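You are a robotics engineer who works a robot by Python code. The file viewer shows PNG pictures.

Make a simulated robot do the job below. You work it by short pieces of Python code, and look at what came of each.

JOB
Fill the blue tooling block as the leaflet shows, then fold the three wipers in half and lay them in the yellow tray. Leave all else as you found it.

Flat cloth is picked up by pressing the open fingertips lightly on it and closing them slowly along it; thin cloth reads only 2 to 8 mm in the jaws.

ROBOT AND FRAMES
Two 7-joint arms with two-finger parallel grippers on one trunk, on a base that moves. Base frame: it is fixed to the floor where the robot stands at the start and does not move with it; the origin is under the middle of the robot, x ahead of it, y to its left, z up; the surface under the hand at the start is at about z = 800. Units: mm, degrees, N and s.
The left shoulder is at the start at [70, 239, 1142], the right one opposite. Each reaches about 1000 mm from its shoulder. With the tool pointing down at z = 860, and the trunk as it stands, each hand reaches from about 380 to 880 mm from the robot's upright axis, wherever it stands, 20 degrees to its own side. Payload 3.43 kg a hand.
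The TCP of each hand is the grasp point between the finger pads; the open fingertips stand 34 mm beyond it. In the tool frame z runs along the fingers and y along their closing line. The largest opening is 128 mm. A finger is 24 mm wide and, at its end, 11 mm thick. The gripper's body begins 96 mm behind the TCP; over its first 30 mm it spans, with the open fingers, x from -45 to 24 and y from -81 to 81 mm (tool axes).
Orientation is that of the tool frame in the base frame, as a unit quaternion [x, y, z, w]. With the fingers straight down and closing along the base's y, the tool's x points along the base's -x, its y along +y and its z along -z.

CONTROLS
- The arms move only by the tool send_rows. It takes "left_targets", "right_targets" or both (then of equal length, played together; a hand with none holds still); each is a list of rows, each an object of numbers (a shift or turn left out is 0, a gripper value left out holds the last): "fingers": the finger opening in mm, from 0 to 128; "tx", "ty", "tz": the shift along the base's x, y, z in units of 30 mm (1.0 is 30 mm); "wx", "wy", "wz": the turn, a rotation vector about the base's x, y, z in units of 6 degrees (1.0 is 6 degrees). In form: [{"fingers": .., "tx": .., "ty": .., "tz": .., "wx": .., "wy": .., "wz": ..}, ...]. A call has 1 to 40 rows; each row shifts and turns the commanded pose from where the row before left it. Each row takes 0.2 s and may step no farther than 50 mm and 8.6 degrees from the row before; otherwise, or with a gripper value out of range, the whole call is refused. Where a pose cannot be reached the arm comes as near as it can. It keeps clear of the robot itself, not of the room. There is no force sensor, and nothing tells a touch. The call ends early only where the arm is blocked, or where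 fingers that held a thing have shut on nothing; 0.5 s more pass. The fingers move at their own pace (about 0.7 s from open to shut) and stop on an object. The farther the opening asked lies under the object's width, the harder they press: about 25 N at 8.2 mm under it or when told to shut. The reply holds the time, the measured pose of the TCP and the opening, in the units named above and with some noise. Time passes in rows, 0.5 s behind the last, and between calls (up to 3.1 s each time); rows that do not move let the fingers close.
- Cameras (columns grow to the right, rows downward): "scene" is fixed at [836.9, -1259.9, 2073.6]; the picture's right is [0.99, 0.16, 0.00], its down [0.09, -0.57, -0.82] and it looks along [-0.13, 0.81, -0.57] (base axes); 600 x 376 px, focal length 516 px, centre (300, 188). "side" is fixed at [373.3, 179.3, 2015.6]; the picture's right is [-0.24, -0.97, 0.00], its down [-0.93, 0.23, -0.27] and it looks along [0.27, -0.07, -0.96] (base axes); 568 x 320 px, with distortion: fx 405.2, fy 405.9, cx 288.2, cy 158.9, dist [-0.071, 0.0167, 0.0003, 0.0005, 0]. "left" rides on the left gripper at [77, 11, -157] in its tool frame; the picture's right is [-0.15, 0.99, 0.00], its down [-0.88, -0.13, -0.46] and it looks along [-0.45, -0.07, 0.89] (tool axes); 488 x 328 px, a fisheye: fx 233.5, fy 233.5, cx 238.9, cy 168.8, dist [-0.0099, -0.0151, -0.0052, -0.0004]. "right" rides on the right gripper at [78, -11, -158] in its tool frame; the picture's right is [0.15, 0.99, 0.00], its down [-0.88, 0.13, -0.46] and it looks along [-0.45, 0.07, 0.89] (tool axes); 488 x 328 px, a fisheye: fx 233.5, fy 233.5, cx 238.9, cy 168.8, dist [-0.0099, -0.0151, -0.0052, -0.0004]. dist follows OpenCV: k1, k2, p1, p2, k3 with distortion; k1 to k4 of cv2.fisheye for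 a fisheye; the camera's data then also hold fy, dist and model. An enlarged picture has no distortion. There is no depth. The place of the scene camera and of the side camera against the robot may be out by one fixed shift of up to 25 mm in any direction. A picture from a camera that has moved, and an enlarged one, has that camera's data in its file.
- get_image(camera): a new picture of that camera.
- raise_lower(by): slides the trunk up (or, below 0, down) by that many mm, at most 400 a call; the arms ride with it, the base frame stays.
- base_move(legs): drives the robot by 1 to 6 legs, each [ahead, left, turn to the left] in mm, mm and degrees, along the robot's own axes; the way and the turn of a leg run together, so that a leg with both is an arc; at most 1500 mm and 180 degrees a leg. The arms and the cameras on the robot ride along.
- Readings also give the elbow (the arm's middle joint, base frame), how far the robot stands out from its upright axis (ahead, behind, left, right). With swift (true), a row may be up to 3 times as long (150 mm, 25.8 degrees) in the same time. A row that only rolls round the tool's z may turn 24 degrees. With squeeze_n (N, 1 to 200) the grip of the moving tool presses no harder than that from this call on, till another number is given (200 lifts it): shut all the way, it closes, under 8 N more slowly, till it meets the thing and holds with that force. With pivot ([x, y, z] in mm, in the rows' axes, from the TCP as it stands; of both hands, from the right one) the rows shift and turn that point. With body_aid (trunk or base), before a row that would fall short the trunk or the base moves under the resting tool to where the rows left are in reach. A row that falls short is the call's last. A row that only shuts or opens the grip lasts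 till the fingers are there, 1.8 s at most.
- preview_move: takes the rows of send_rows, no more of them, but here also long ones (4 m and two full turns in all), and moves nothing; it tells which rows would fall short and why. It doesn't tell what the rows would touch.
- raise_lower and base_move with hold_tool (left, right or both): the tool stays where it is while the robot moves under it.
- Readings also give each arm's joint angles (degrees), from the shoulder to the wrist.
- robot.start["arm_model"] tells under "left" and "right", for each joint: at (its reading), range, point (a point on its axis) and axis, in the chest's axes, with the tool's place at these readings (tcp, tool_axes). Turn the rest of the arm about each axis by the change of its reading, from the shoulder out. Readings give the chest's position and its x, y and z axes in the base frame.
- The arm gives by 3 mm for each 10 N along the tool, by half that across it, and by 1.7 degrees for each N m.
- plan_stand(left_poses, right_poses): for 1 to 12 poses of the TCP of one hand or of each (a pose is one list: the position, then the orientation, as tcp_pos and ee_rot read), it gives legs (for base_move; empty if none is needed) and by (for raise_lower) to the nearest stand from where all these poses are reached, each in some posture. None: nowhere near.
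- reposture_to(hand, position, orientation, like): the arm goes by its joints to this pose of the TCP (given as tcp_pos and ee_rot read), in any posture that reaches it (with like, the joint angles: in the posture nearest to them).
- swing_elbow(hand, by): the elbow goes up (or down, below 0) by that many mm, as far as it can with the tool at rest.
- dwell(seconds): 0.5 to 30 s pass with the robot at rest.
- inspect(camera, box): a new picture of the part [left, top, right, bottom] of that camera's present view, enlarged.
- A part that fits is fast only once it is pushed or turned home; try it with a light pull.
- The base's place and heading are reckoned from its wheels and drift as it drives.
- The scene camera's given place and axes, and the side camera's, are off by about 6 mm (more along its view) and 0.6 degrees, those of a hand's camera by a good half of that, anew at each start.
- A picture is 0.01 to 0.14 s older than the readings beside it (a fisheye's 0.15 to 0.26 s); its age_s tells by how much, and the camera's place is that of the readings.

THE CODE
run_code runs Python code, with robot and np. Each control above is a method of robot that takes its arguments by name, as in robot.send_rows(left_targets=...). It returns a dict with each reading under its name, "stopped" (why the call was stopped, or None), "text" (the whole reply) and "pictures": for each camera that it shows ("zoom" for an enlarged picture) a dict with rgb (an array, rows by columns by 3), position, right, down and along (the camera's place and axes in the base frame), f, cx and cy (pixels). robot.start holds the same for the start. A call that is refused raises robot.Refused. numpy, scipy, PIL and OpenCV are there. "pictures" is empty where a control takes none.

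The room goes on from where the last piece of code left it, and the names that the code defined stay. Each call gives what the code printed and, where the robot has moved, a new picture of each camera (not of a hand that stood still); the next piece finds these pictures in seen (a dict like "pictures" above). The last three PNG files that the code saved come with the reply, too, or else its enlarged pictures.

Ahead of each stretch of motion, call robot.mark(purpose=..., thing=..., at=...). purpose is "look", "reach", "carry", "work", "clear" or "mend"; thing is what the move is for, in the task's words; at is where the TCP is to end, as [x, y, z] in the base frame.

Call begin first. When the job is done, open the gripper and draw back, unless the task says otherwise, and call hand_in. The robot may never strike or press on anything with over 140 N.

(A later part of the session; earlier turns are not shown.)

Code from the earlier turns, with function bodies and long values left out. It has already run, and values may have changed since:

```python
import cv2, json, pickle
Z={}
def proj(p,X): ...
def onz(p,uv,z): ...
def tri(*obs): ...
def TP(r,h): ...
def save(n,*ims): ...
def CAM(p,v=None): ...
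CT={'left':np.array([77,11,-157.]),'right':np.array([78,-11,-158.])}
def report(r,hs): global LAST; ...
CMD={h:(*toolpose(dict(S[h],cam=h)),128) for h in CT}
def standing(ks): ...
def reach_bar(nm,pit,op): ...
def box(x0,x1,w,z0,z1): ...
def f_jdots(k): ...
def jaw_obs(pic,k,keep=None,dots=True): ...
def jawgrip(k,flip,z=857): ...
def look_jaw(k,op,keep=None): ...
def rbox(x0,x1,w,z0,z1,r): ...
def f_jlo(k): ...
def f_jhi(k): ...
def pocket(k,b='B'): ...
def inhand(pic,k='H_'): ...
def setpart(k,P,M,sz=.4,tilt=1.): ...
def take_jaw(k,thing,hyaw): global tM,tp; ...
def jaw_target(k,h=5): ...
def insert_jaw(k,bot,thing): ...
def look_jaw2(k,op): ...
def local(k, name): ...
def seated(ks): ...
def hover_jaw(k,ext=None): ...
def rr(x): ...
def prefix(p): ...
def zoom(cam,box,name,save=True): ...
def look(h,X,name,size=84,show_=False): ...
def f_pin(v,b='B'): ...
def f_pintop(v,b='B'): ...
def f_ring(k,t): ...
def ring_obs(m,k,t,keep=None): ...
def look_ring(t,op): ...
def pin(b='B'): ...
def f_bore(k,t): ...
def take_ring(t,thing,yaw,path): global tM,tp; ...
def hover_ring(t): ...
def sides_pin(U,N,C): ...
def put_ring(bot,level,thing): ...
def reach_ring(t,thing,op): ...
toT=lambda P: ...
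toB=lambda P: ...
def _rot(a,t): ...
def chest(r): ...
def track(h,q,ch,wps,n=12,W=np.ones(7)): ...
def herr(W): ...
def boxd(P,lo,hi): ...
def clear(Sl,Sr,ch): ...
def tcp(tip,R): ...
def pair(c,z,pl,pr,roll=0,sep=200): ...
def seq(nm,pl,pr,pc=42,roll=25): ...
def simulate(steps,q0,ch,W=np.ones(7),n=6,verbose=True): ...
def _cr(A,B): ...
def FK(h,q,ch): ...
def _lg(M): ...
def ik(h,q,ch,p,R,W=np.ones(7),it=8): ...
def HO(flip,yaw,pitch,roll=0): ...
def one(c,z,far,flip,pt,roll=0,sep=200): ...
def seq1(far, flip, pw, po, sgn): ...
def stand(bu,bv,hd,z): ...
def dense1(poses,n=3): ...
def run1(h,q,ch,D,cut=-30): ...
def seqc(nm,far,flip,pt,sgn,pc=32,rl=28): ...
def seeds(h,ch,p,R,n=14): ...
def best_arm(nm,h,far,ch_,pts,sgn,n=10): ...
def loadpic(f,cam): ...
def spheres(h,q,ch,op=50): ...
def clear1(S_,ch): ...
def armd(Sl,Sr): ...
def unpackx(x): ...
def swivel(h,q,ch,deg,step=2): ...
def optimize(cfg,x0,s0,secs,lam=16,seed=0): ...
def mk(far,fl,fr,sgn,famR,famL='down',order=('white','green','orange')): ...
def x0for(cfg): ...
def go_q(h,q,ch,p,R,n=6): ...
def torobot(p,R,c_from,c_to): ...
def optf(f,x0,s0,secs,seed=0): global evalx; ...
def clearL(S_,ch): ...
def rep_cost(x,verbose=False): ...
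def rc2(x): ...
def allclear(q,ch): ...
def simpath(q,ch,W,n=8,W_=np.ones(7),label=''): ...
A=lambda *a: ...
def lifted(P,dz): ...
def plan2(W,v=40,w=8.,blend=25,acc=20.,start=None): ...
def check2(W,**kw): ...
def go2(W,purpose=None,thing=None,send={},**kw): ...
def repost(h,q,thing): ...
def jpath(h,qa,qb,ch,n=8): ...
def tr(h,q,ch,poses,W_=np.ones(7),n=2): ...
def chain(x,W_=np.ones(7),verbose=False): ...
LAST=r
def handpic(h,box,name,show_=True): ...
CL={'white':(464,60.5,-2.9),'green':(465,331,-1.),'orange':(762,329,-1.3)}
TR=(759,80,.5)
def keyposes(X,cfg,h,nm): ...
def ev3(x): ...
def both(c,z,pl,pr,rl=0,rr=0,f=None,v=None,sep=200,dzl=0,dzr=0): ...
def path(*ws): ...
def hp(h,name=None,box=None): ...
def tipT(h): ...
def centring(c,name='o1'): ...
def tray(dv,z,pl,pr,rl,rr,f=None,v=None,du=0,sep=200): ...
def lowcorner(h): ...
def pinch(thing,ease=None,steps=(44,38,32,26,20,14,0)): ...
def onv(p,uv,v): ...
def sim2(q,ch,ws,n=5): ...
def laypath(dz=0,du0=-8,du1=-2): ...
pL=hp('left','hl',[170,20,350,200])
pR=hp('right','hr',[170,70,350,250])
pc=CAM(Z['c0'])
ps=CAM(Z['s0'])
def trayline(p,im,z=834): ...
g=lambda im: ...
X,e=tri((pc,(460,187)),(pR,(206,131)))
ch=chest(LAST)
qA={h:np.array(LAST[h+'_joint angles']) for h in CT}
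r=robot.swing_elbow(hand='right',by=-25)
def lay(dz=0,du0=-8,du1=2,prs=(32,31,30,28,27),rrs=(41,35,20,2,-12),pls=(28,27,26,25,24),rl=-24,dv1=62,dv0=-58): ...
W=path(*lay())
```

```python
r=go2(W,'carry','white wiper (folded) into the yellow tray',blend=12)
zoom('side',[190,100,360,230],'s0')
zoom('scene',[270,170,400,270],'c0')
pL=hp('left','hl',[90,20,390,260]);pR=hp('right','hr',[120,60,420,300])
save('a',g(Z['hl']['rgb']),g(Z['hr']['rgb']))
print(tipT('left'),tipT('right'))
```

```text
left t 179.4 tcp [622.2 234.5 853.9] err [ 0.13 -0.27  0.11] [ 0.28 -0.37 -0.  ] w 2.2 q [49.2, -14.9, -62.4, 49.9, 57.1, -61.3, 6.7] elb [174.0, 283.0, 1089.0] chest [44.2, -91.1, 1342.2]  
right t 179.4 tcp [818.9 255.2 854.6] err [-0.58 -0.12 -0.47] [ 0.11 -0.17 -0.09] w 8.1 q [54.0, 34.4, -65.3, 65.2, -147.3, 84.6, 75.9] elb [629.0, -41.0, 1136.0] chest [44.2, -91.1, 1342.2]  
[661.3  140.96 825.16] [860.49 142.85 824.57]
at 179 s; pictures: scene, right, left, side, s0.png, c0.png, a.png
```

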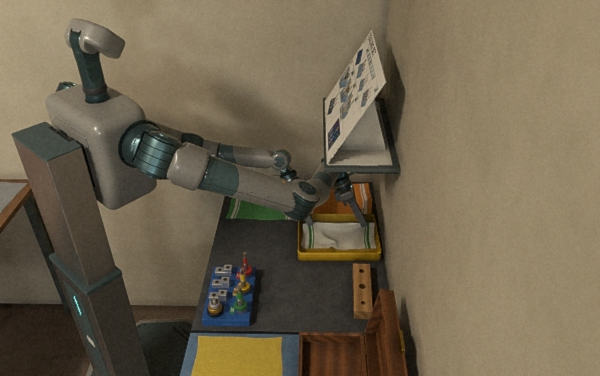

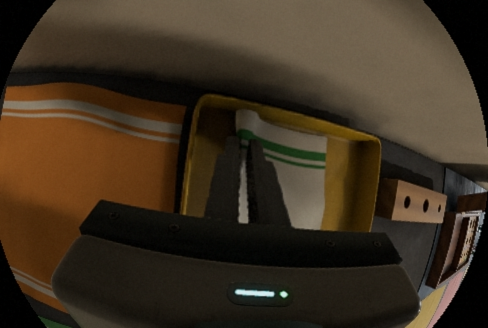

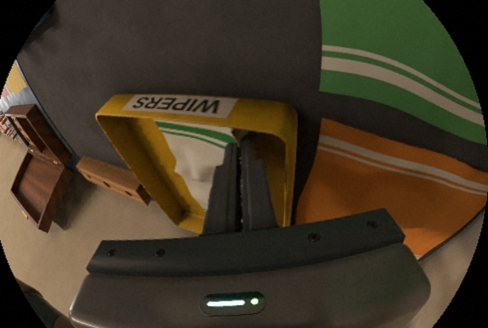

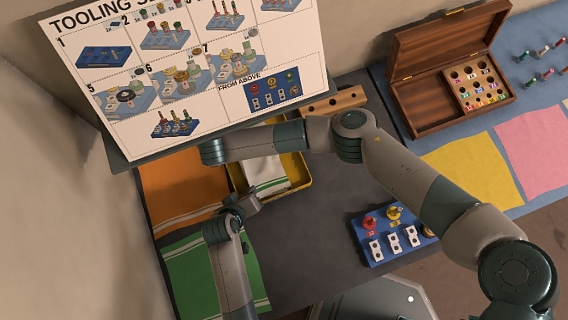

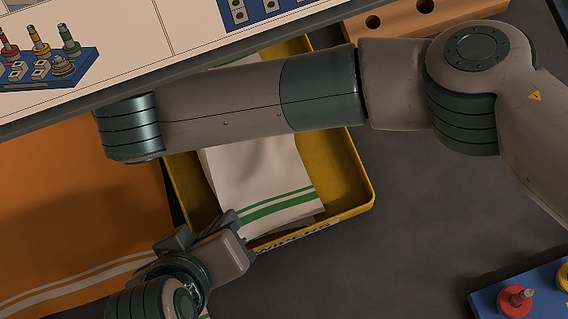

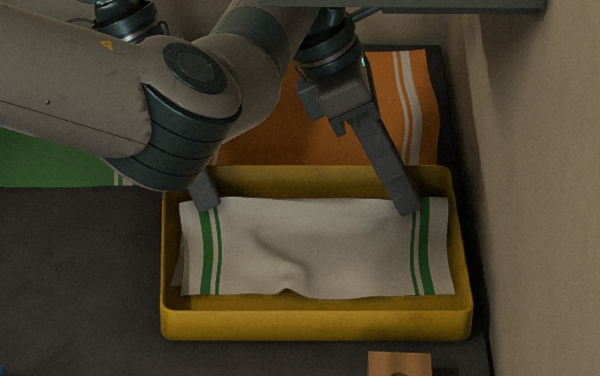

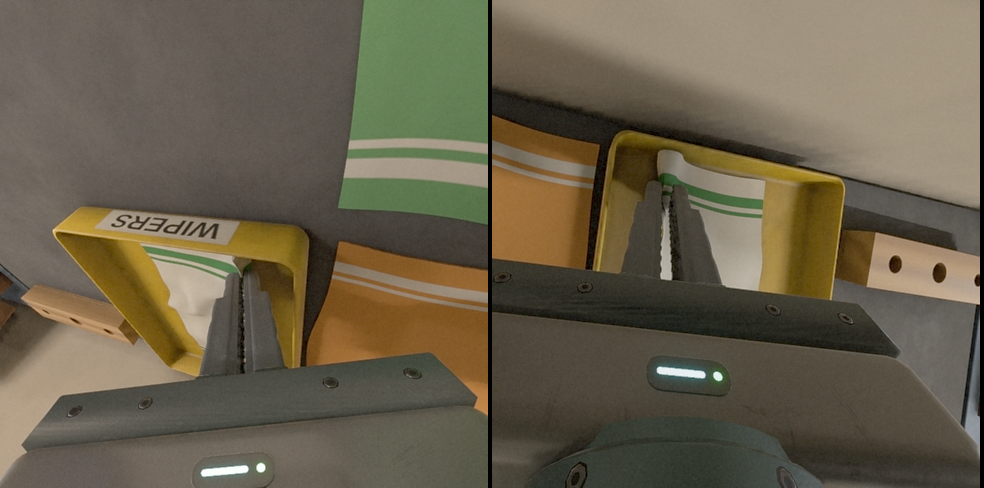

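```python
ch=chest(LAST);qE={h:np.array(LAST[h+'_joint angles']) for h in CT}
cg=CL['green']
ret=tray(74,868,28,32,-23,-12,du=-14,f=30,v=25)
midg=both(((TR[0]-14+cg[0])/2,(TR[1]+74+cg[1])/2,-.3),880,24,26,-10,-5,f=50)
hov=both(cg,822,17,15,0,0,f=50,v=30)
q=qE
for w in [ret,midg,both(cg,850,18,17,-1,-1),hov,both(cg,802,17,15),both(cg,940,30,15,-4,2)]:
    q,cm,em,jm=sim2(q,ch,[w]);print(cm.round(0),round(em,1),q['left'].round(0),q['right'].round(0),int(jm['left'].min()),int(jm['right'].min()))
check2(path(ret,midg,both(cg,850,18,17,-1,-1),hov))
zoom('side',[245,150,320,215],'s1')
```

```text
[111. 173. 256. 185.  93.  63.  32. 183. 319. 104.  42.] 0.2 [ 48.  -9. -62.  64.  54. -64.  15.] [  55.   35.  -66.   74. -151.   90.   80.] 9 13
[ 19. 189. 266. 198. 131. 111.  35. 158. 295. 134.  45.] 0.0 [ 47.  10. -66.  94.  48. -78.  23.] [  54.   27.  -64.   84. -148.  101.   93.] 18 14
[-35. 283. 316. 238. 141.  60.  76. 131. 249. 139.  62.] 0.0 [ 45.  27. -68. 109.  46. -82.  21.] [  52.   13.  -63.   79. -147.  101.  101.] 32 13
[-33. 378. 358. 255. 120.  61. 133. 119. 245. 114.  77.] 0.0 [ 44.  26. -70. 106.  44. -81.  20.] [  50.   14.  -62.   77. -146.   97.  100.] 33 14
[-26. 383. 357. 254. 100.  63. 142. 112. 242.  94.  78.] 0.0 [ 42.  26. -70. 104.  43. -78.  19.] [  49.   13.  -63.   75. -147.   94.   99.] 34 16
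[-54. 367. 361. 252. 125.  64.  94. 120. 247. 121.  85.] 0.0 [ 45.  33. -61. 120.  50. -78.  24.] [  56.   16.  -58.   89. -141.  109.  102.] 23 5
13 rows L [-32. 172. 259. 185.  91.] R [ 60.  33. 119. 245. 101.] arms 43 err 0.1 jm 9 13 q [ 44.  26. -70. 106.  44. -81.  20.] [  50.   14.  -62.   77. -146.   97.  100.]
13 rows L [-42. 172. 259. 185.  91.] R [ 60.  33. 119. 245. 101.] arms 43 err 0.1 jm 9 13 q [ 46.  27. -73. 106.  45. -79.  22.] [  50.   14.  -62.   77. -146.   97.  100.]
every row is in reach
at 179 s; pictures: scene, side, s1.png
```

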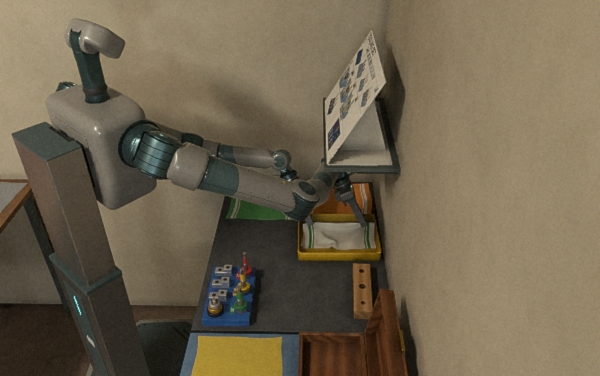

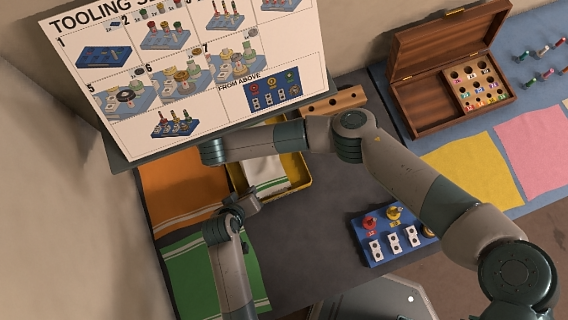

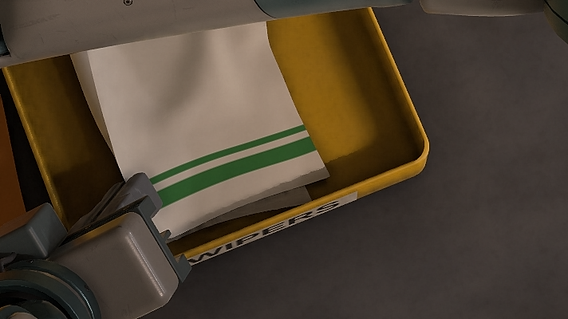

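```python
def letgo(thing,ret,f=28):
    rows,end,_=plan2(path(ret),v=25,start={h:(CMD[h][0],CMD[h][1],f) for h in CT})
    robot.mark(purpose='clear',thing=thing,at=[round(float(a),1) for a in end['right'][0]])
    rr_={h:[{'fingers':float(f)},{}]+rows[h] for h in CT}
    r=robot.send_rows(left_targets=rr_['left'],right_targets=rr_['right'])
    CMD.update(end);report(r,list(CT))
    if r['stopped']:
        for h in CT: CMD[h]=(*TP(r,h),end[h][2])
        raise RuntimeError(r['stopped'])
    return r
ret=tray(78,870,28,31,-23,-12,du=-16,v=25)
if check2(path(ret)):
    r=letgo('white wiper',ret)
    zoom('side',[215,130,335,220],'s0')
    zoom('scene',[285,200,395,270],'c0')
    ch=chest(LAST);qE={h:np.array(LAST[h+'_joint angles']) for h in CT}
    for sw in (0,-10,-15,-20,-25,-30):
        q=dict(qE);q['left']=swivel('left',q['left'],ch,sw);eb=FK('left',q['left'],ch)[2][3];o=[q['left'].round(0)]
        for w in [midg,both(cg,850,18,17,-1,-1),both(cg,802,17,15),both(cg,940,26,15,-4,2)]:
            q,cm,em,jm=sim2(q,ch,[w]);o.append((int(cm[0]),int(cm[3]),int(cm[4]),int(jm['left'].min())))
        print(sw,toT(eb).round(0),o,q['left'].round(0))
```

```text
4 rows L [108. 172. 259. 185.  89.] R [ 57.  29. 182. 317. 100.] arms 46 err 0.1 jm 8 14 q [ 49.  -8. -62.  65.  54. -64.  15.] [  56.   35.  -66.   73. -150.   91.   79.]
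4 rows L [106. 172. 259. 185.  89.] R [ 57.  30. 182. 317. 100.] arms 46 err 0.1 jm 8 14 q [ 49.  -8. -63.  65.  55. -64.  15.] [  56.   35.  -66.   73. -150.   91.   79.]
every row is in reach
left t 181.2 tcp [600.6 246.2 898.5] err [ 0.44 -0.95  0.46] [ 0.11 -0.05 -0.05] w 28.1 q [48.8, -8.1, -63.2, 66.1, 54.1, -64.2, 15.9] elb [138.0, 317.0, 1078.0] chest [43.7, -90.9, 1343.0]  
right t 181.2 tcp [797.2 267.7 897.8] err [-0.34 -0.68 -1.13] [ 0.12 -0.13 -0.2 ] w 28.1 q [55.4, 35.5, -66.0, 74.1, -149.8, 91.2, 80.0] elb [635.0, -44.0, 1146.0] chest [43.7, -90.9, 1343.0]  
0 [ 179.  297. 1078.] [array([ 49.,  -8., -63.,  66.,  54., -64.,  16.]), (16, 199, 135, 18), (-37, 239, 144, 33), (-34, 255, 100, 34), (-59, 255, 125, 25)] [ 48.  32. -63. 119.  52. -82.  24.]
-10 [ 177.  271. 1060.] [array([ 45., -11., -55.,  66.,  48., -69.,  12.]), (47, 185, 116, 16), (-6, 219, 113, 27), (-3, 242, 100, 28), (-27, 242, 110, 25)] [ 40.  28. -53. 119.  49. -89.  18.]
-15 [ 177.  258. 1053.] [array([ 43., -12., -51.,  66.,  45., -71.,  10.]), (65, 179, 104, 14), (11, 209, 98, 24), (13, 235, 90, 25), (-8, 235, 95, 22)] [ 37.  25. -48. 119.  47. -92.  15.]
-20 [ 178.  243. 1047.] [array([ 41., -14., -47.,  66.,  41., -73.,   7.]), (83, 172, 93, 12), (30, 199, 85, 21), (32, 228, 76, 22), (11, 227, 80, 18)] [ 34.  22. -43. 119.  45. -96.  12.]
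-25 [ 179.  229. 1042.] [array([ 39., -15., -43.,  66.,  38., -75.,   5.]), (103, 165, 84, 11), (50, 190, 72, 18), (52, 220, 64, 19), (32, 219, 67, 15)] [  31.   19.  -38.  119.   43. -100.    8.]
-30 [ 181.  214. 1038.] [array([ 37., -17., -39.,  66.,  35., -77.,   2.]), (123, 158, 76, 9), (56, 181, 61, 16), (57, 212, 53, 17), (48, 210, 56, 12)] [  28.   16.  -34.  119.   40. -103.    4.]
at 181 s; pictures: scene, right, left, side, s0.png, c0.png
```

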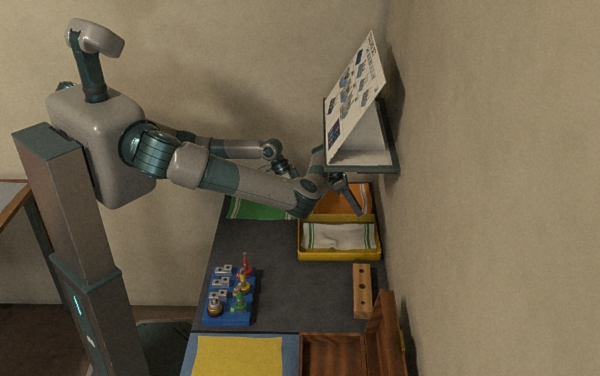

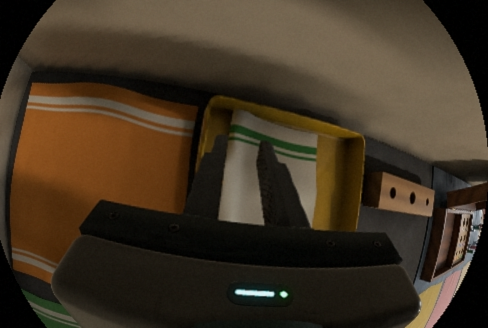

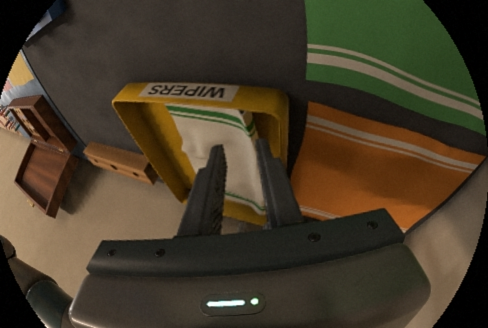

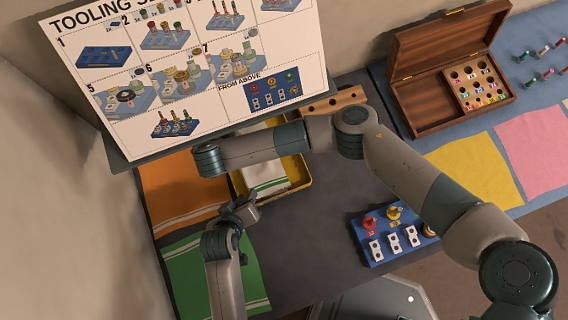

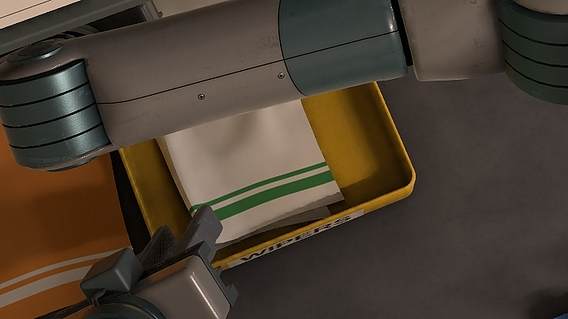

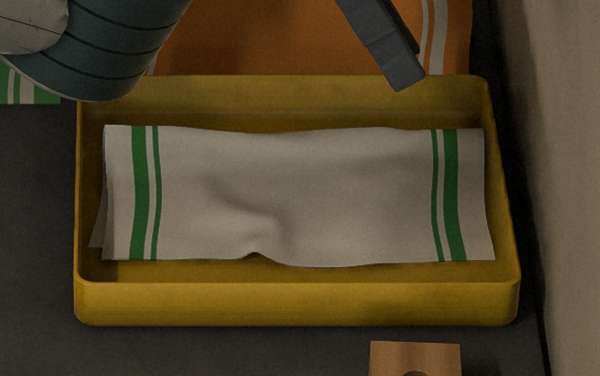

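```python
pc=CAM(Z['c0'])
for nm,uv,z in [('top near',(104,259),806),('low near',(90,247),803),('far',(494,260),806),('fold near',(104,125),818),('fold far',(484,128),818)]:
    print(nm,toT(onz(pc,uv,z)).round(0))
hov=both(cg,822,17,15,0,0,f=50,v=30)
robot.mark(purpose='reach',thing='green wiper (elbow clear of the wall)',at=[round(float(a),1) for a in hov['left'][0]])
r=robot.swing_elbow(hand='left',by=-40);report(r,['left','right'])
ch=chest(LAST);q={h:np.array(LAST[h+'_joint angles']) for h in CT}
for w in [midg,both(cg,850,18,17,-1,-1),both(cg,802,17,15),both(cg,940,26,15,-4,2)]:
    q,cm,em,jm=sim2(q,ch,[w]);print(cm.round(0),round(em,1),q['left'].round(0),q['right'].round(0),int(jm['left'].min()),int(jm['right'].min()))
```

```text
top near [633.  33. 806.]
low near [623.  48. 803.]
far [893.  36. 806.]
fold near [630. 160. 818.]
fold far [897. 160. 818.]
left t 182.4 tcp [600.4 246.9 898.6] err [ 0.24 -0.25  0.56] [ 0.01 -0.06 -0.08] w 28.1 q [42.4, -12.2, -50.3, 66.1, 44.3, -71.7, 9.0] elb [142.0, 276.0, 1051.0] chest [44.0, -91.0, 1341.8]  
right t 182.4 tcp [796.8 268.1 898.4] err [-0.74 -0.28 -0.53] [ 0.12 -0.13 -0.2 ] w 28.1 q [55.5, 35.5, -66.0, 74.3, -149.8, 91.4, 80.0] elb [636.0, -43.0, 1146.0] chest [44.0, -91.0, 1341.8]  
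[ 68. 191. 268. 178. 101. 112.  34. 158. 295. 139.  47.] 0.0 [ 39.   5. -53.  94.  40. -87.  14.] [  54.   27.  -64.   84. -148.  101.   93.] 14 14
[ 14. 283. 316. 208.  95.  60.  76. 131. 249. 139.  62.] 0.0 [ 35.  22. -53. 109.  40. -91.  11.] [  52.   14.  -63.   79. -147.  101.  101.] 23 13
[ 17. 381. 357. 234.  87.  61. 134. 112. 242.  94.  77.] 0.1 [ 32.  21. -56. 104.  37. -87.   9.] [  49.   13.  -63.   75. -147.   94.   99.] 24 15
[ -6. 356. 361. 234.  92.  64.  94. 120. 247. 121.  83.] 0.0 [ 37.  25. -47. 119.  47. -93.  15.] [  56.   16.  -58.   89. -141.  109.  102.] 21 5
at 182 s; pictures: scene, side
```

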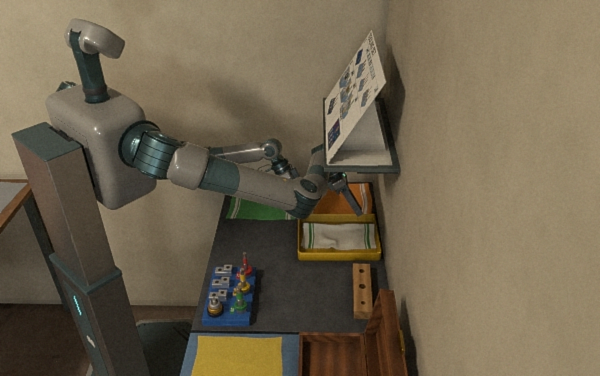

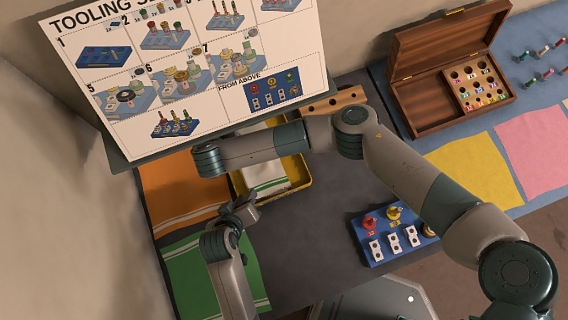

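```python
r=robot.swing_elbow(hand='left',by=-22);report(r,['left']);print(r['text'][:300])
ch=chest(LAST);q={h:np.array(LAST[h+'_joint angles']) for h in CT}
for w in [midg,both(cg,850,18,17,-1,-1),both(cg,802,17,15),both(cg,940,26,15,-4,2)]:
    q,cm,em,jm=sim2(q,ch,[w]);print(cm.round(0),round(em,1),q['left'].round(0),q['right'].round(0),int(jm['left'].min()),int(jm['right'].min()))
```

```text
left t 183.2 tcp [600.7 246.3 898.8] err [ 0.54 -0.85  0.76] [ 0.01 -0.06 -0.08] w 28.1 q [39.8, -14.6, -44.4, 66.2, 39.4, -74.7, 5.6] elb [146.0, 255.0, 1042.0] chest [44.1, -91.6, 1341.3]  
time_s: 183.2
left_tcp_pos: [600.7, 246.3, 898.8]
left_ee_rot: [-0.112, 0.945, -0.177, 0.25]
left_gripper_width: 28.1
left_joint angles: [39.8, -14.6, -44.4, 66.2, 39.4, -74.7, 5.6]
left_elbow: [146.0, 255.0, 1042.0]
right_tcp_pos: [797.1, 267.4, 898.7]
right_ee_rot: [0.954, 0.091, 0.273, 0.082]
rig
[ 96. 190. 268. 169.  86. 112.  34. 157. 295. 139.  46.] 0.0 [ 35.   2. -47.  94.  36. -90.   9.] [  54.   27.  -64.   84. -148.  101.   93.] 11 14
[ 43. 283. 316. 194.  76.  60.  76. 131. 249. 139.  62.] 0.0 [ 30.  19. -47. 109.  36. -96.   6.] [  52.   13.  -63.   79. -147.  101.  101.] 19 13
[ 46. 381. 357. 224.  67.  61. 134. 112. 242.  94.  77.] 0.1 [ 28.  18. -49. 104.  33. -90.   4.] [  49.   13.  -63.   75. -147.   94.   99.] 20 15
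[ 25. 356. 361. 222.  71.  64.  94. 120. 247. 121.  83.] 0.0 [ 32.  20. -40. 119.  44. -99.   9.] [  56.   16.  -58.   89. -141.  109.  102.] 16 5
at 183 s; pictures: scene, side
```

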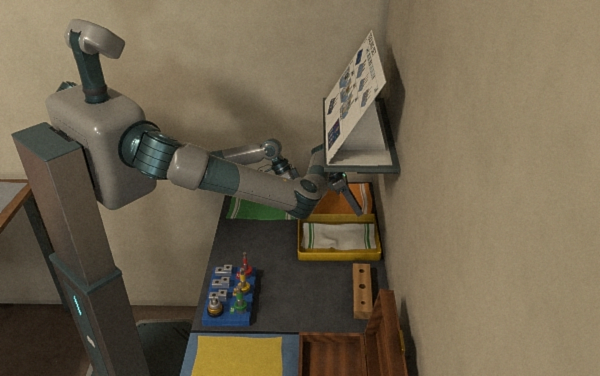

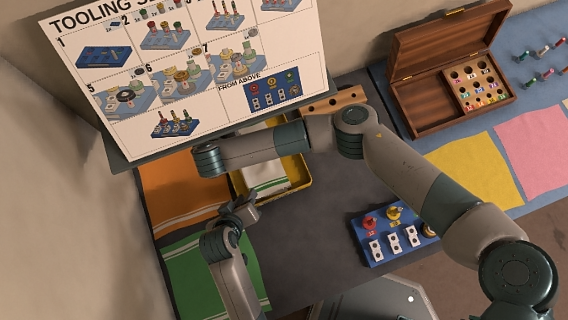

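```python
W=path(midg,both(cg,852,18,17,-1,-1,v=32),hov)
q={h:np.array(LAST[h+'_joint angles']) for h in CT}
qp=sim2(q,ch,[midg,both(cg,850,18,17,-1,-1),both(cg,802,17,15)])[0]
for pl,rl,dv in [(17,0,0),(17,0,-30),(20,0,-30),(17,5,-30),(22,5,-20),(17,10,-30)]:
    q2,cm,em,jm=sim2(qp,ch,[both((cg[0],cg[1]+dv,cg[2]),945,pl,17,rl,5)]);print(pl,rl,dv,cm.round(0),q2['left'].round(0),q2['right'].round(0))
if check2(W):
    r=go2(W,'reach','green wiper')
    centring(cg)
    zoom('side',[130,110,380,320],'s0')
```

```text
17 0 0 [ 21. 331. 359. 223.  73.  66.  94. 118. 248. 122.  75.] [  37.   16.  -44.  116.   42. -109.   11.] [  55.   17.  -58.   92. -143.  108.  104.]
17 0 -30 [ 35. 331. 352. 212.  72.  72.  91. 114. 249. 122.  75.] [  36.   14.  -45.  118.   40. -111.   14.] [  53.   20.  -57.   98. -142.  110.  105.]
20 0 -30 [ 35. 339. 351. 209.  71.  72.  91. 114. 249. 122.  79.] [  35.   16.  -45.  120.   39. -108.   14.] [  53.   20.  -57.   98. -142.  110.  105.]
17 5 -30 [ 37. 332. 344. 205.  71.  72.  91. 114. 249. 122.  74.] [  36.   14.  -48.  120.   35. -113.   14.] [  53.   20.  -57.   98. -142.  110.  105.]
22 5 -20 [ 33. 345. 350. 203.  71.  70.  92. 116. 248. 122.  80.] [  34.   17.  -47.  122.   34. -107.   13.] [  54.   19.  -58.   96. -143.  110.  105.]
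17 10 -30 [ 40. 333. 334. 198.  71.  72.  91. 114. 249. 122.  75.] [  37.   13.  -51.  121.   29. -114.   14.] [  53.   20.  -57.   98. -142.  110.  105.]
12 rows L [ 46. 178. 267. 166.  71.] R [ 62.  31. 118. 246. 114.] arms 47 err 0.1 jm 9 13 q [ 29.  18. -48. 106.  34. -93.   5.] [  50.   14.  -62.   77. -146.   97.  100.]
12 rows L [ 26. 178. 267. 166.  86.] R [ 62.  31. 118. 246. 114.] arms 47 err 0.1 jm 9 13 q [ 32.  21. -53. 106.  37. -90.   9.] [  50.   14.  -62.   77. -146.   97.  100.]
every row is in reach
left t 186.8 tcp [309.8 375.1 855.7] err [ 0.05 -0.22  0.71] [-0.23 -0.05 -0.08] w 50.0 q [29.2, 18.2, -48.5, 106.3, 34.0, -93.3, 5.5] elb [-86.0, 344.0, 991.0] chest [41.6, -90.0, 1342.2]  
right t 186.8 tcp [509.  397.6 855.6] err [-0.69  0.2   0.28] [-0.01 -0.3   0.05] w 50.0 q [55.4, 16.4, -72.8, 78.1, -138.3, 92.8, 106.1] elb [549.0, 66.0, 1112.0] chest [41.6, -90.0, 1342.2]  
left [365.05 332.37 822.71]
right [564.5  329.53 822.32]
at 187 s; pictures: scene, right, left, side, o1.png, s0.png
```

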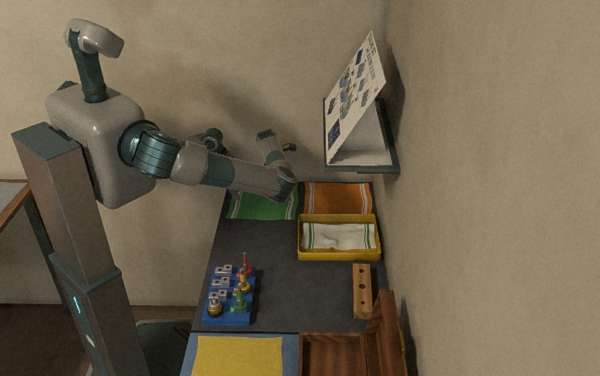

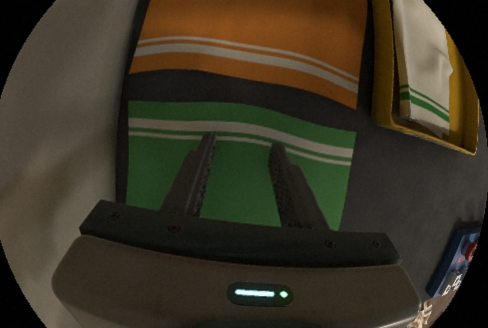

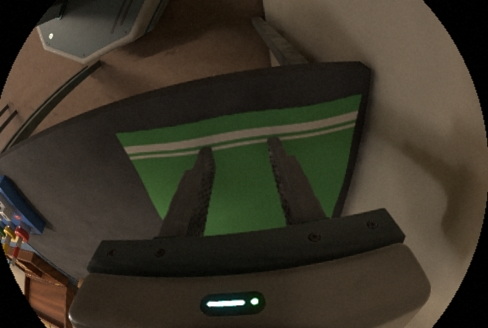

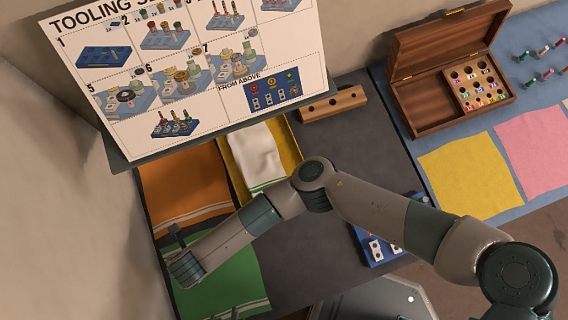

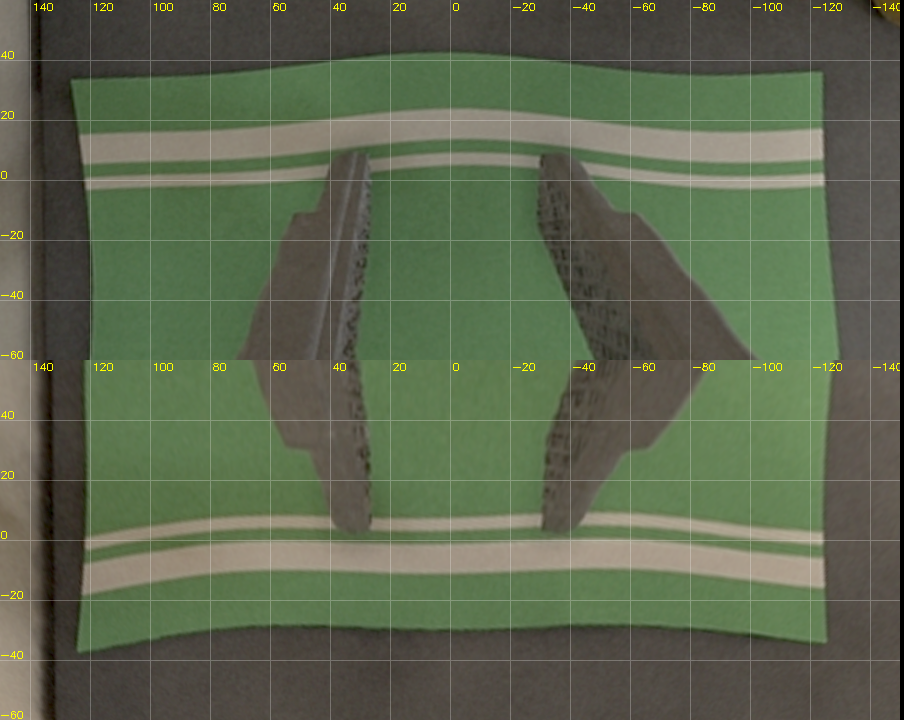

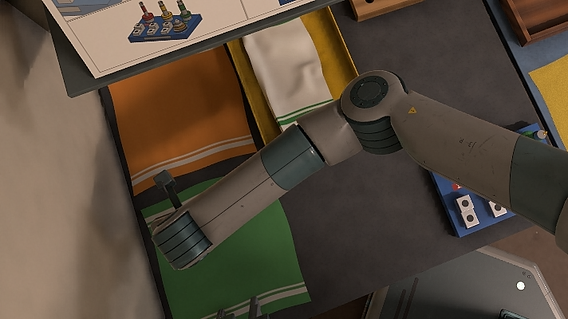

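```python
cg=(470,328,-1.)
W=path(both(cg,808,17,15,v=12),both(cg,801.8,17,15,v=5,dzl=.8))
r=go2(W,'reach','green wiper',blend=1)
print(lowcorner('left'),lowcorner('right'))
r=pinch('green wiper',{'left':.4})
pL=hp('left','hl',[150,60,330,240]);pR=hp('right','hr',[150,60,330,240])
save('a',g(Z['hl']['rgb']),g(Z['hr']['rgb']))
```

```text
left t 188.0 tcp [316.1 371.7 837.7] err [ 1.01 -1.28  2.11] [-0.09 -0.29 -0.17] w 50.0 q [28.5, 17.5, -49.3, 103.8, 32.6, -90.6, 4.7] elb [-84.0, 337.0, 987.0] chest [41.1, -90.9, 1342.4]  
right t 188.0 tcp [514.8 394.5 837.1] err [-0.23 -0.56  1.98] [-0.01 -0.3   0.05] w 50.0 q [54.4, 16.5, -73.2, 76.0, -139.1, 90.4, 105.2] elb [547.0, 63.0, 1106.0] chest [41.1, -90.9, 1342.4]  
801.2704973452444 800.7620631395106
left t 195.2 tcp [315.8 372.  837.7] err [ 0.71 -0.98  1.71] [-0.06 -0.51 -0.29] w 9.6 q [28.4, 17.6, -49.3, 103.9, 32.6, -90.4, 4.6] elb [-85.0, 337.0, 987.0] chest [41.1, -91.4, 1342.3]  
right t 195.2 tcp [515.1 393.8 837.1] err [ 0.07 -1.26  1.98] [-0.24  0.02 -0.09] w 5.2 q [54.4, 16.5, -73.1, 75.8, -138.7, 90.4, 105.0] elb [547.0, 63.0, 1106.0] chest [41.1, -91.4, 1342.3]
at 195 s; pictures: scene, right, left, side, a.png
```

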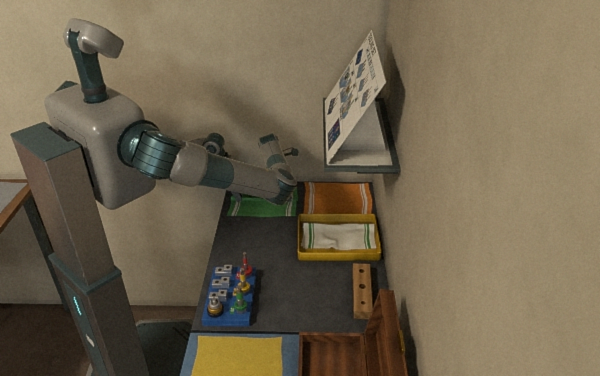

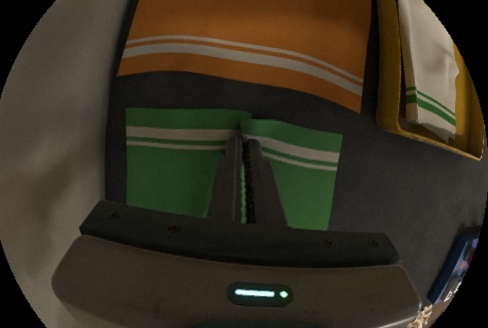

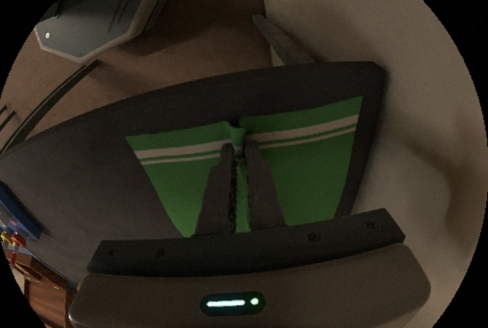

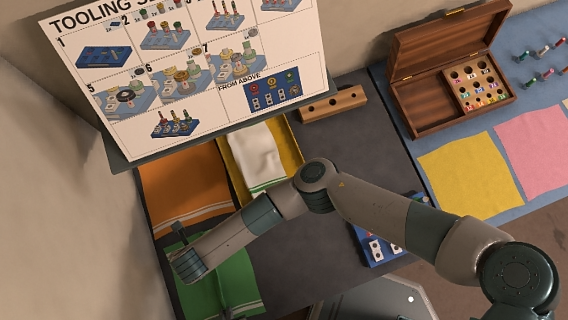

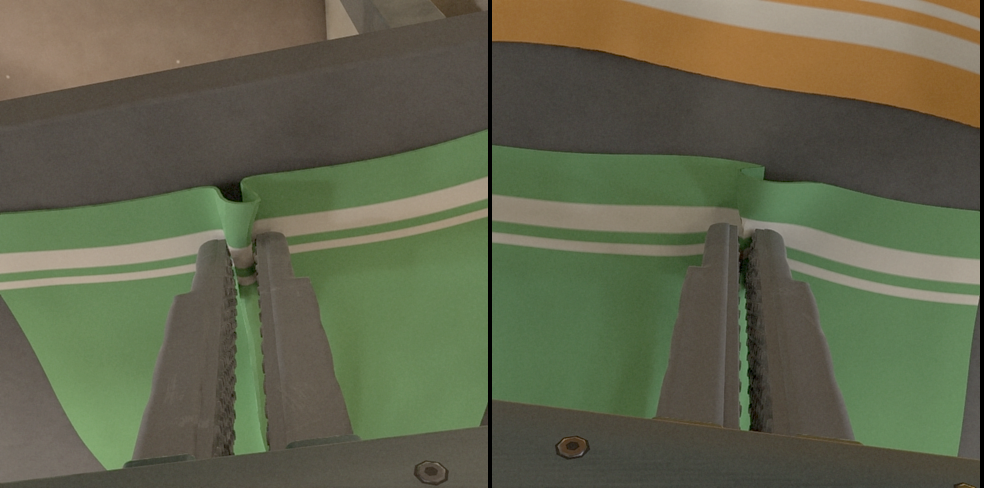

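```python
W=path(both(cg,835,17,15,0,0,v=14),both((cg[0]+2,cg[1]-22,cg[2]),945,20,19,2,8,v=24))
if check2(W,blend=10):
    r=go2(W,'work','green wiper (lift by its middle to fold it in half)',blend=10)
    zoom('side',[130,170,300,320],'s0')
    zoom('scene',[205,160,325,240],'c0')
    pL=hp('left','hl',[150,30,330,210]);pR=hp('right','hr',[150,30,330,210])
    save('a',g(Z['hl']['rgb']),g(Z['hr']['rgb']))
```

```text
9 rows L [ 34. 333. 354. 210.  70.] R [ 66.  46. 147. 263. 101.] arms 78 err 0.2 jm 7 13 q [  36.   15.  -46.  119.   37. -108.   13.] [  59.   25.  -69.   99. -137.  102.  113.]
9 rows L [ 39. 333. 354. 208.  70.] R [ 66.  44. 147. 262. 101.] arms 78 err 0.2 jm 6 14 q [  35.   14.  -45.  119.   36. -109.   12.] [  60.   25.  -69.   99. -137.  101.  114.]
every row is in reach
left t 198.2 tcp [318.  349.7 977.4] err [-0.29 -0.4   0.  ] [ 0.05 -0.3  -0.01] w 9.6 q [39.3, 18.3, -51.4, 120.1, 40.4, -104.7, 18.7] elb [-54.0, 390.0, 1034.0] chest [41.9, -90.2, 1342.1]  
right t 198.2 tcp [517.8 368.1 977.7] err [-0.22 -0.62  0.4 ] [-0.21  0.06  0.02] w 2.2 q [62.1, 25.8, -72.4, 100.7, -134.8, 100.4, 116.3] elb [608.0, 33.0, 1163.9] chest [41.9, -90.2, 1342.1]
at 199 s; pictures: scene, right, left, side, s0.png, c0.png, a.png
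```

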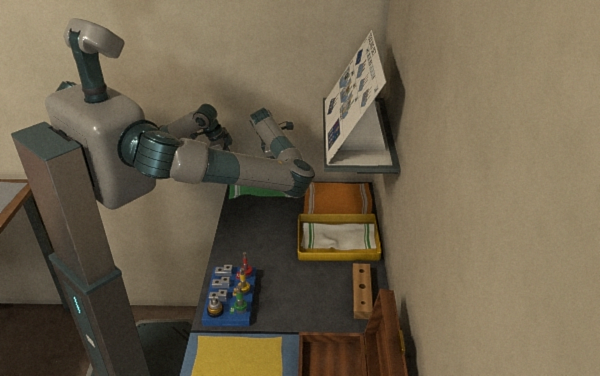

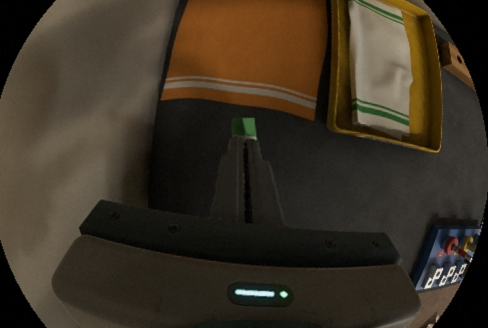

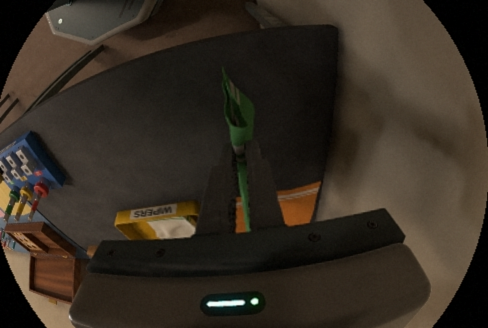

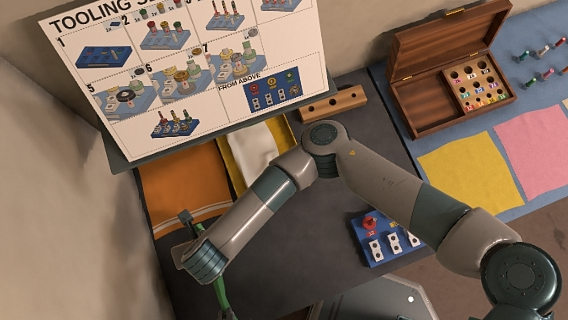

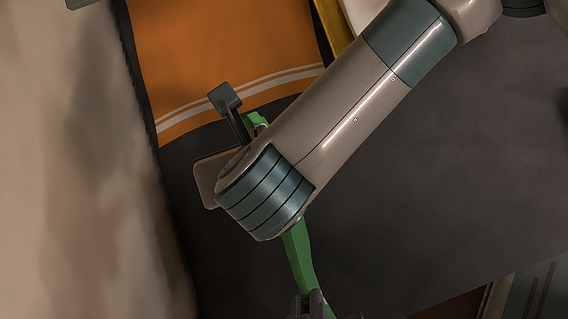

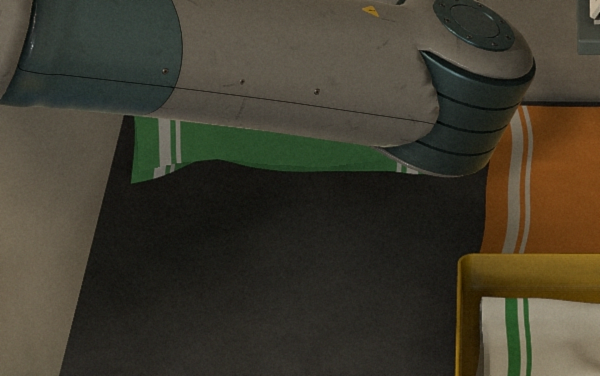

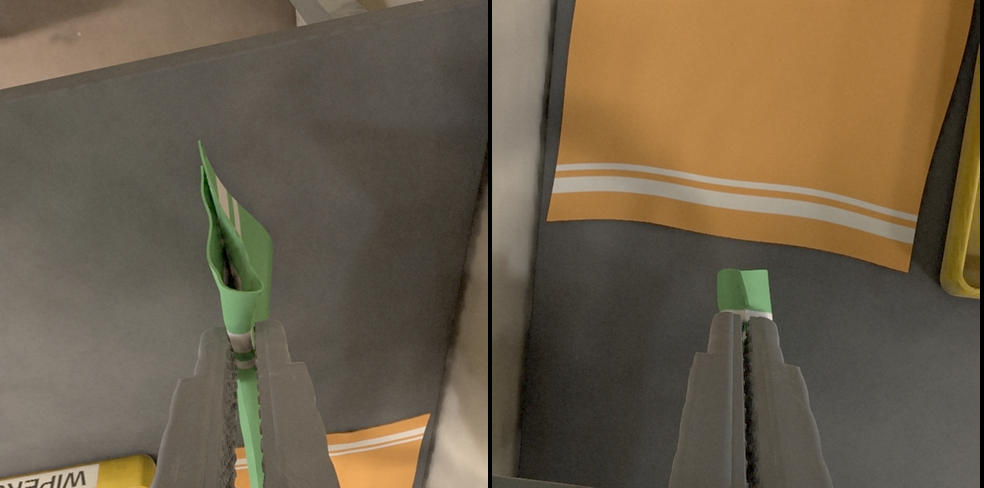

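```python
pc=CAM(Z['c0'])
X,e=tri((pc,(131,183)),(pL,(199,141)));print('near bottom (left half)',toT(X),e)
for uv in [(216,159),(290,171),(400,174)]: print(uv,onv(pc,uv,306).round(0))
print(tipT('left'),tipT('right'))
ch=chest(LAST);q0={h:np.array(LAST[h+'_joint angles']) for h in CT}
print(allclear(q0,ch).round(0))
A2=tray(-62,957,29,32,-22,44,du=-6,v=30)
for via in [(520,200,968,24,24,-8,24),(560,150,968,24,26,-10,30),(500,180,968,24,22,-10,26),(600,150,968,26,27,-12,30)]:
    mid=both((via[0],via[1],-.3),*via[2:]);q=q0;o=[]
    for w in [mid,A2]+lay(dz=5):
        q,cm,em,jm=sim2(q,ch,[w]);o.append((int(cm[6]),int(cm[10]),int(jm['left'].min()),int(jm['right'].min())))
    print(via,o)
```

```text
near bottom (left half) [330.03 300.4  827.56] [1.55 1.55]
(216, 159) [402. 306. 848.]
(290, 171) [465. 306. 836.]
(400, 174) [558. 306. 834.]
[371.84 307.39 945.06] [571.64 303.56 945.37]
[  8. 335. 357. 218. 113. 110.  30. 206. 308. 233.  79.]
(520, 200, 968, 24, 24, -8, 24) [(14, 81, 9, 16), (25, 77, 0, 3), (43, 77, 0, 4), (42, 78, 0, 8), (21, 81, 1, 16), (7, 75, 3, 23), (4, 56, 4, 26)]
(560, 150, 968, 24, 26, -10, 30) [(16, 81, 9, 12), (29, 77, 0, 2), (43, 77, 0, 3), (42, 78, 0, 8), (20, 81, 1, 16), (6, 75, 3, 23), (3, 56, 4, 26)]
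(500, 180, 968, 24, 22, -10, 26) [(16, 82, 8, 15), (27, 77, 0, 3), (43, 77, 0, 4), (42, 78, 0, 8), (21, 81, 1, 16), (8, 75, 3, 23), (5, 56, 4, 26)]
(600, 150, 968, 26, 27, -12, 30) [(14, 82, 10, 14), (24, 77, 0, 3), (43, 77, 0, 4), (42, 78, 0, 8), (21, 81, 1, 16), (8, 75, 3, 23), (4, 56, 4, 26)]
at 199 s; pictures: none, as the robot has not moved
```

```python
mid=both((520,190,-.3),972,24,23,-10,26)
for sw in (-4,-7,-10,-13):
    q=dict(q0);q['right']=swivel('right',q['right'],ch,sw);eb=FK('right',q['right'],ch)[2][3];o=[q['right'].round(0)]
    for w in [mid,A2]+lay(dz=5)+[ret]:
        q,cm,em,jm=sim2(q,ch,[w]);o.append((int(cm[6]),int(cm[10]),int(jm['right'].min())))
    print(sw,toT(eb).round(0),o,q['right'].round(0))
print(toT(FK('right',q0['right'],ch)[2][3]))
```

```text
-4 [ 600.  -44. 1148.] [array([  59.,   25.,  -68.,  101., -137.,  103.,  114.]), (31, 82, 14), (25, 77, 5), (44, 77, 5), (42, 78, 10), (25, 81, 17), (19, 74, 22), (16, 56, 23), (6, 46, 20)] [  60.   36.  -76.   73. -144.   88.   83.]
-7 [ 593.  -44. 1136.] [array([  57.,   24.,  -65.,  101., -139.,  104.,  112.]), (45, 82, 12), (25, 77, 6), (44, 77, 7), (42, 78, 11), (28, 81, 18), (25, 74, 21), (24, 56, 20), (15, 46, 18)] [  58.   36.  -72.   73. -146.   89.   82.]
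-10 [ 585.  -44. 1124.] [array([  55.,   23.,  -62.,  101., -142.,  106.,  110.]), (60, 82, 10), (26, 77, 8), (44, 77, 9), (43, 78, 12), (31, 81, 18), (30, 74, 20), (33, 56, 18), (25, 46, 15)] [  57.   35.  -68.   73. -148.   90.   80.]
-13 [ 577.  -44. 1112.] [array([  53.,   22.,  -59.,  101., -144.,  108.,  108.]), (69, 82, 9), (26, 77, 10), (45, 77, 11), (43, 78, 14), (34, 81, 19), (35, 74, 18), (42, 56, 16), (34, 46, 13)] [  55.   35.  -64.   73. -151.   91.   78.]
[ 608.11  -43.19 1164.42]
at 199 s; pictures: none, as the robot has not moved
```

```python
robot.mark(purpose='carry',thing='green wiper to the yellow tray (elbow under the shelf)',at=[round(float(a),1) for a in A2['right'][0]])
r=robot.swing_elbow(hand='right',by=-58);report(r,['left','right'])
W=path(mid,A2)
ok=check2(W,v=34,blend=60)
q=sim2({h:np.array(LAST[h+'_joint angles']) for h in CT},chest(LAST),[mid,A2])
if ok and q[1][6]>20:
    r=go2(W,'carry','green wiper (folded) to the yellow tray',v=34,blend=60)
    zoom('side',[190,100,360,230],'s0')
    zoom('scene',[270,170,400,270],'c0')
    pL=hp('left','hl',[170,20,350,200]);pR=hp('right','hr',[170,70,350,250])
    save('a',g(Z['hl']['rgb']),g(Z['hr']['rgb']))
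```

```text
left t 200.7 tcp [317.7 349.9 977.5] err [-0.59 -0.2   0.1 ] [ 0.05 -0.3  -0.01] w 9.6 q [39.4, 18.3, -51.4, 120.1, 40.4, -104.7, 18.7] elb [-53.0, 391.0, 1034.0] chest [41.7, -90.2, 1341.7]  
right t 200.7 tcp [517.7 368.2 977.8] err [-0.32 -0.52  0.5 ] [-0.21  0.06  0.02] w 2.2 q [52.0, 21.4, -57.1, 100.6, -145.3, 108.7, 106.1] elb [572.0, 29.0, 1104.0] chest [41.7, -90.2, 1341.7]  
16 rows L [ 11. 122. 177. 144.  95.] R [ 78.  26. 130. 274. 166.] arms 78 err 0.2 jm 1 8 q [ 41. -22. -55.  75.  34. -80.  25.] [  12.   76.  -34.  107. -152.   31.  115.]
16 rows L [ 11. 121. 177. 137.  91.] R [ 78.  25. 136. 278. 166.] arms 78 err 0.2 jm 0 5 q [ 40. -23. -54.  75.  33. -80.  24.] [  28.   80.  -55.  107. -159.   28.  126.]
every row is in reach
left t 201.8 tcp [319.8 347.4 975.7] err [-307.63  238.51   -9.28] [22.73 11.51 -2.99] w 9.6 q [40.8, 19.1, -53.7, 120.0, 41.3, -103.3, 20.6] elb [-54.0, 398.0, 1041.0] chest [41.9, -90.2, 1341.4] STOP stopped in row 1 (left hand): the arm was blocked; the commanded pose is now the measured one
time_s: 201.8
left_tcp_pos: [319.8, 347.4, 975.7]
left_ee_rot: [-0.051, 0.983, 0.027, 0.175]
left_gripper_width: 9.6
left_joint angles: [40.8, 19.1, -53.7, 120.0, 41.3, -103.3, 20.6]
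left_elbow: [-54.0, 398.0, 1041.0]
right_tcp_pos: [518.1, 368.6, 977.6]
right_ee_rot: [0.983, 0.043, 0.161, -0.076]
right_gripper_width: 2.2
right_joint angles: [52.0, 21.4, -57.2, 100.6, -145.4, 108.6, 106.1]
right_elbow: [572.0, 29.0, 1104.0]
left joints allow a turn about the tool's z of: [260.0, -170.0]
right joints allow a turn about the tool's z of: [80.0, -310.0]
trunk travel left (down, up): [-822.0, 118.0]
robot x, y, heading: [38.2, -95.7, 55.3]
stands out: [690.0, 300.0, 430.0, 450.0]
chest position: [41.9, -90.2, 1341.4]
chest axes: [[0.5642, 0.8256, -0.0041], [-0.8256, 0.5642, 0.0002], [0.0024, 0.0032, 1.0]]
stopped in row 1 (left hand): the arm was blocked; the commanded pose is now the measured one
right t 201.8 tcp [518.1 368.6 977.6] err [-310.23  264.11   -0.45] [-37.23   7.34   4.33] w 2.2 q [52.0, 21.4, -57.2, 100.6, -145.4, 108.6, 106.1] elb [572.0, 29.0, 1104.0] chest [41.9, -90.2, 1341.4] STOP stopped in row 1 (left hand): the arm was blocked; the commanded pose is now the measured one
time_s: 201.8
left_tcp_pos: [319.8, 347.4, 975.7]
left_ee_rot: [-0.051, 0.983, 0.027, 0.175]
left_gripper_width: 9.6
left_joint angles: [40.8, 19.1, -53.7, 120.0, 41.3, -103.3, 20.6]
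left_elbow: [-54.0, 398.0, 1041.0]
right_tcp_pos: [518.1, 368.6, 977.6]
right_ee_rot: [0.983, 0.043, 0.161, -0.076]
right_gripper_width: 2.2
right_joint angles: [52.0, 21.4, -57.2, 100.6, -145.4, 108.6, 106.1]
right_elbow: [572.0, 29.0, 1104.0]
left joints allow a turn about the tool's z of: [260.0, -170.0]
right joints allow a turn about the tool's z of: [80.0, -310.0]
trunk travel left (down, up): [-822.0, 118.0]
robot x, y, heading: [38.2, -95.7, 55.3]
stands out: [690.0, 300.0, 430.0, 450.0]
chest position: [41.9, -90.2, 1341.4]
chest axes: [[0.5642, 0.8256, -0.0041], [-0.8256, 0.5642, 0.0002], [0.0024, 0.0032, 1.0]]
stopped in row 1 (left hand): the arm was blocked; the commanded pose is now the measured one
Traceback (most recent call last):
  File "code122", line 7, in <module>
    r=go2(W,'carry','green wiper (folded) to the yellow tray',v=34,blend=60)
  File "code83", line 37, in go2
    raise RuntimeError('stopped')
RuntimeError: stopped
at 202 s; pictures: scene, side
```

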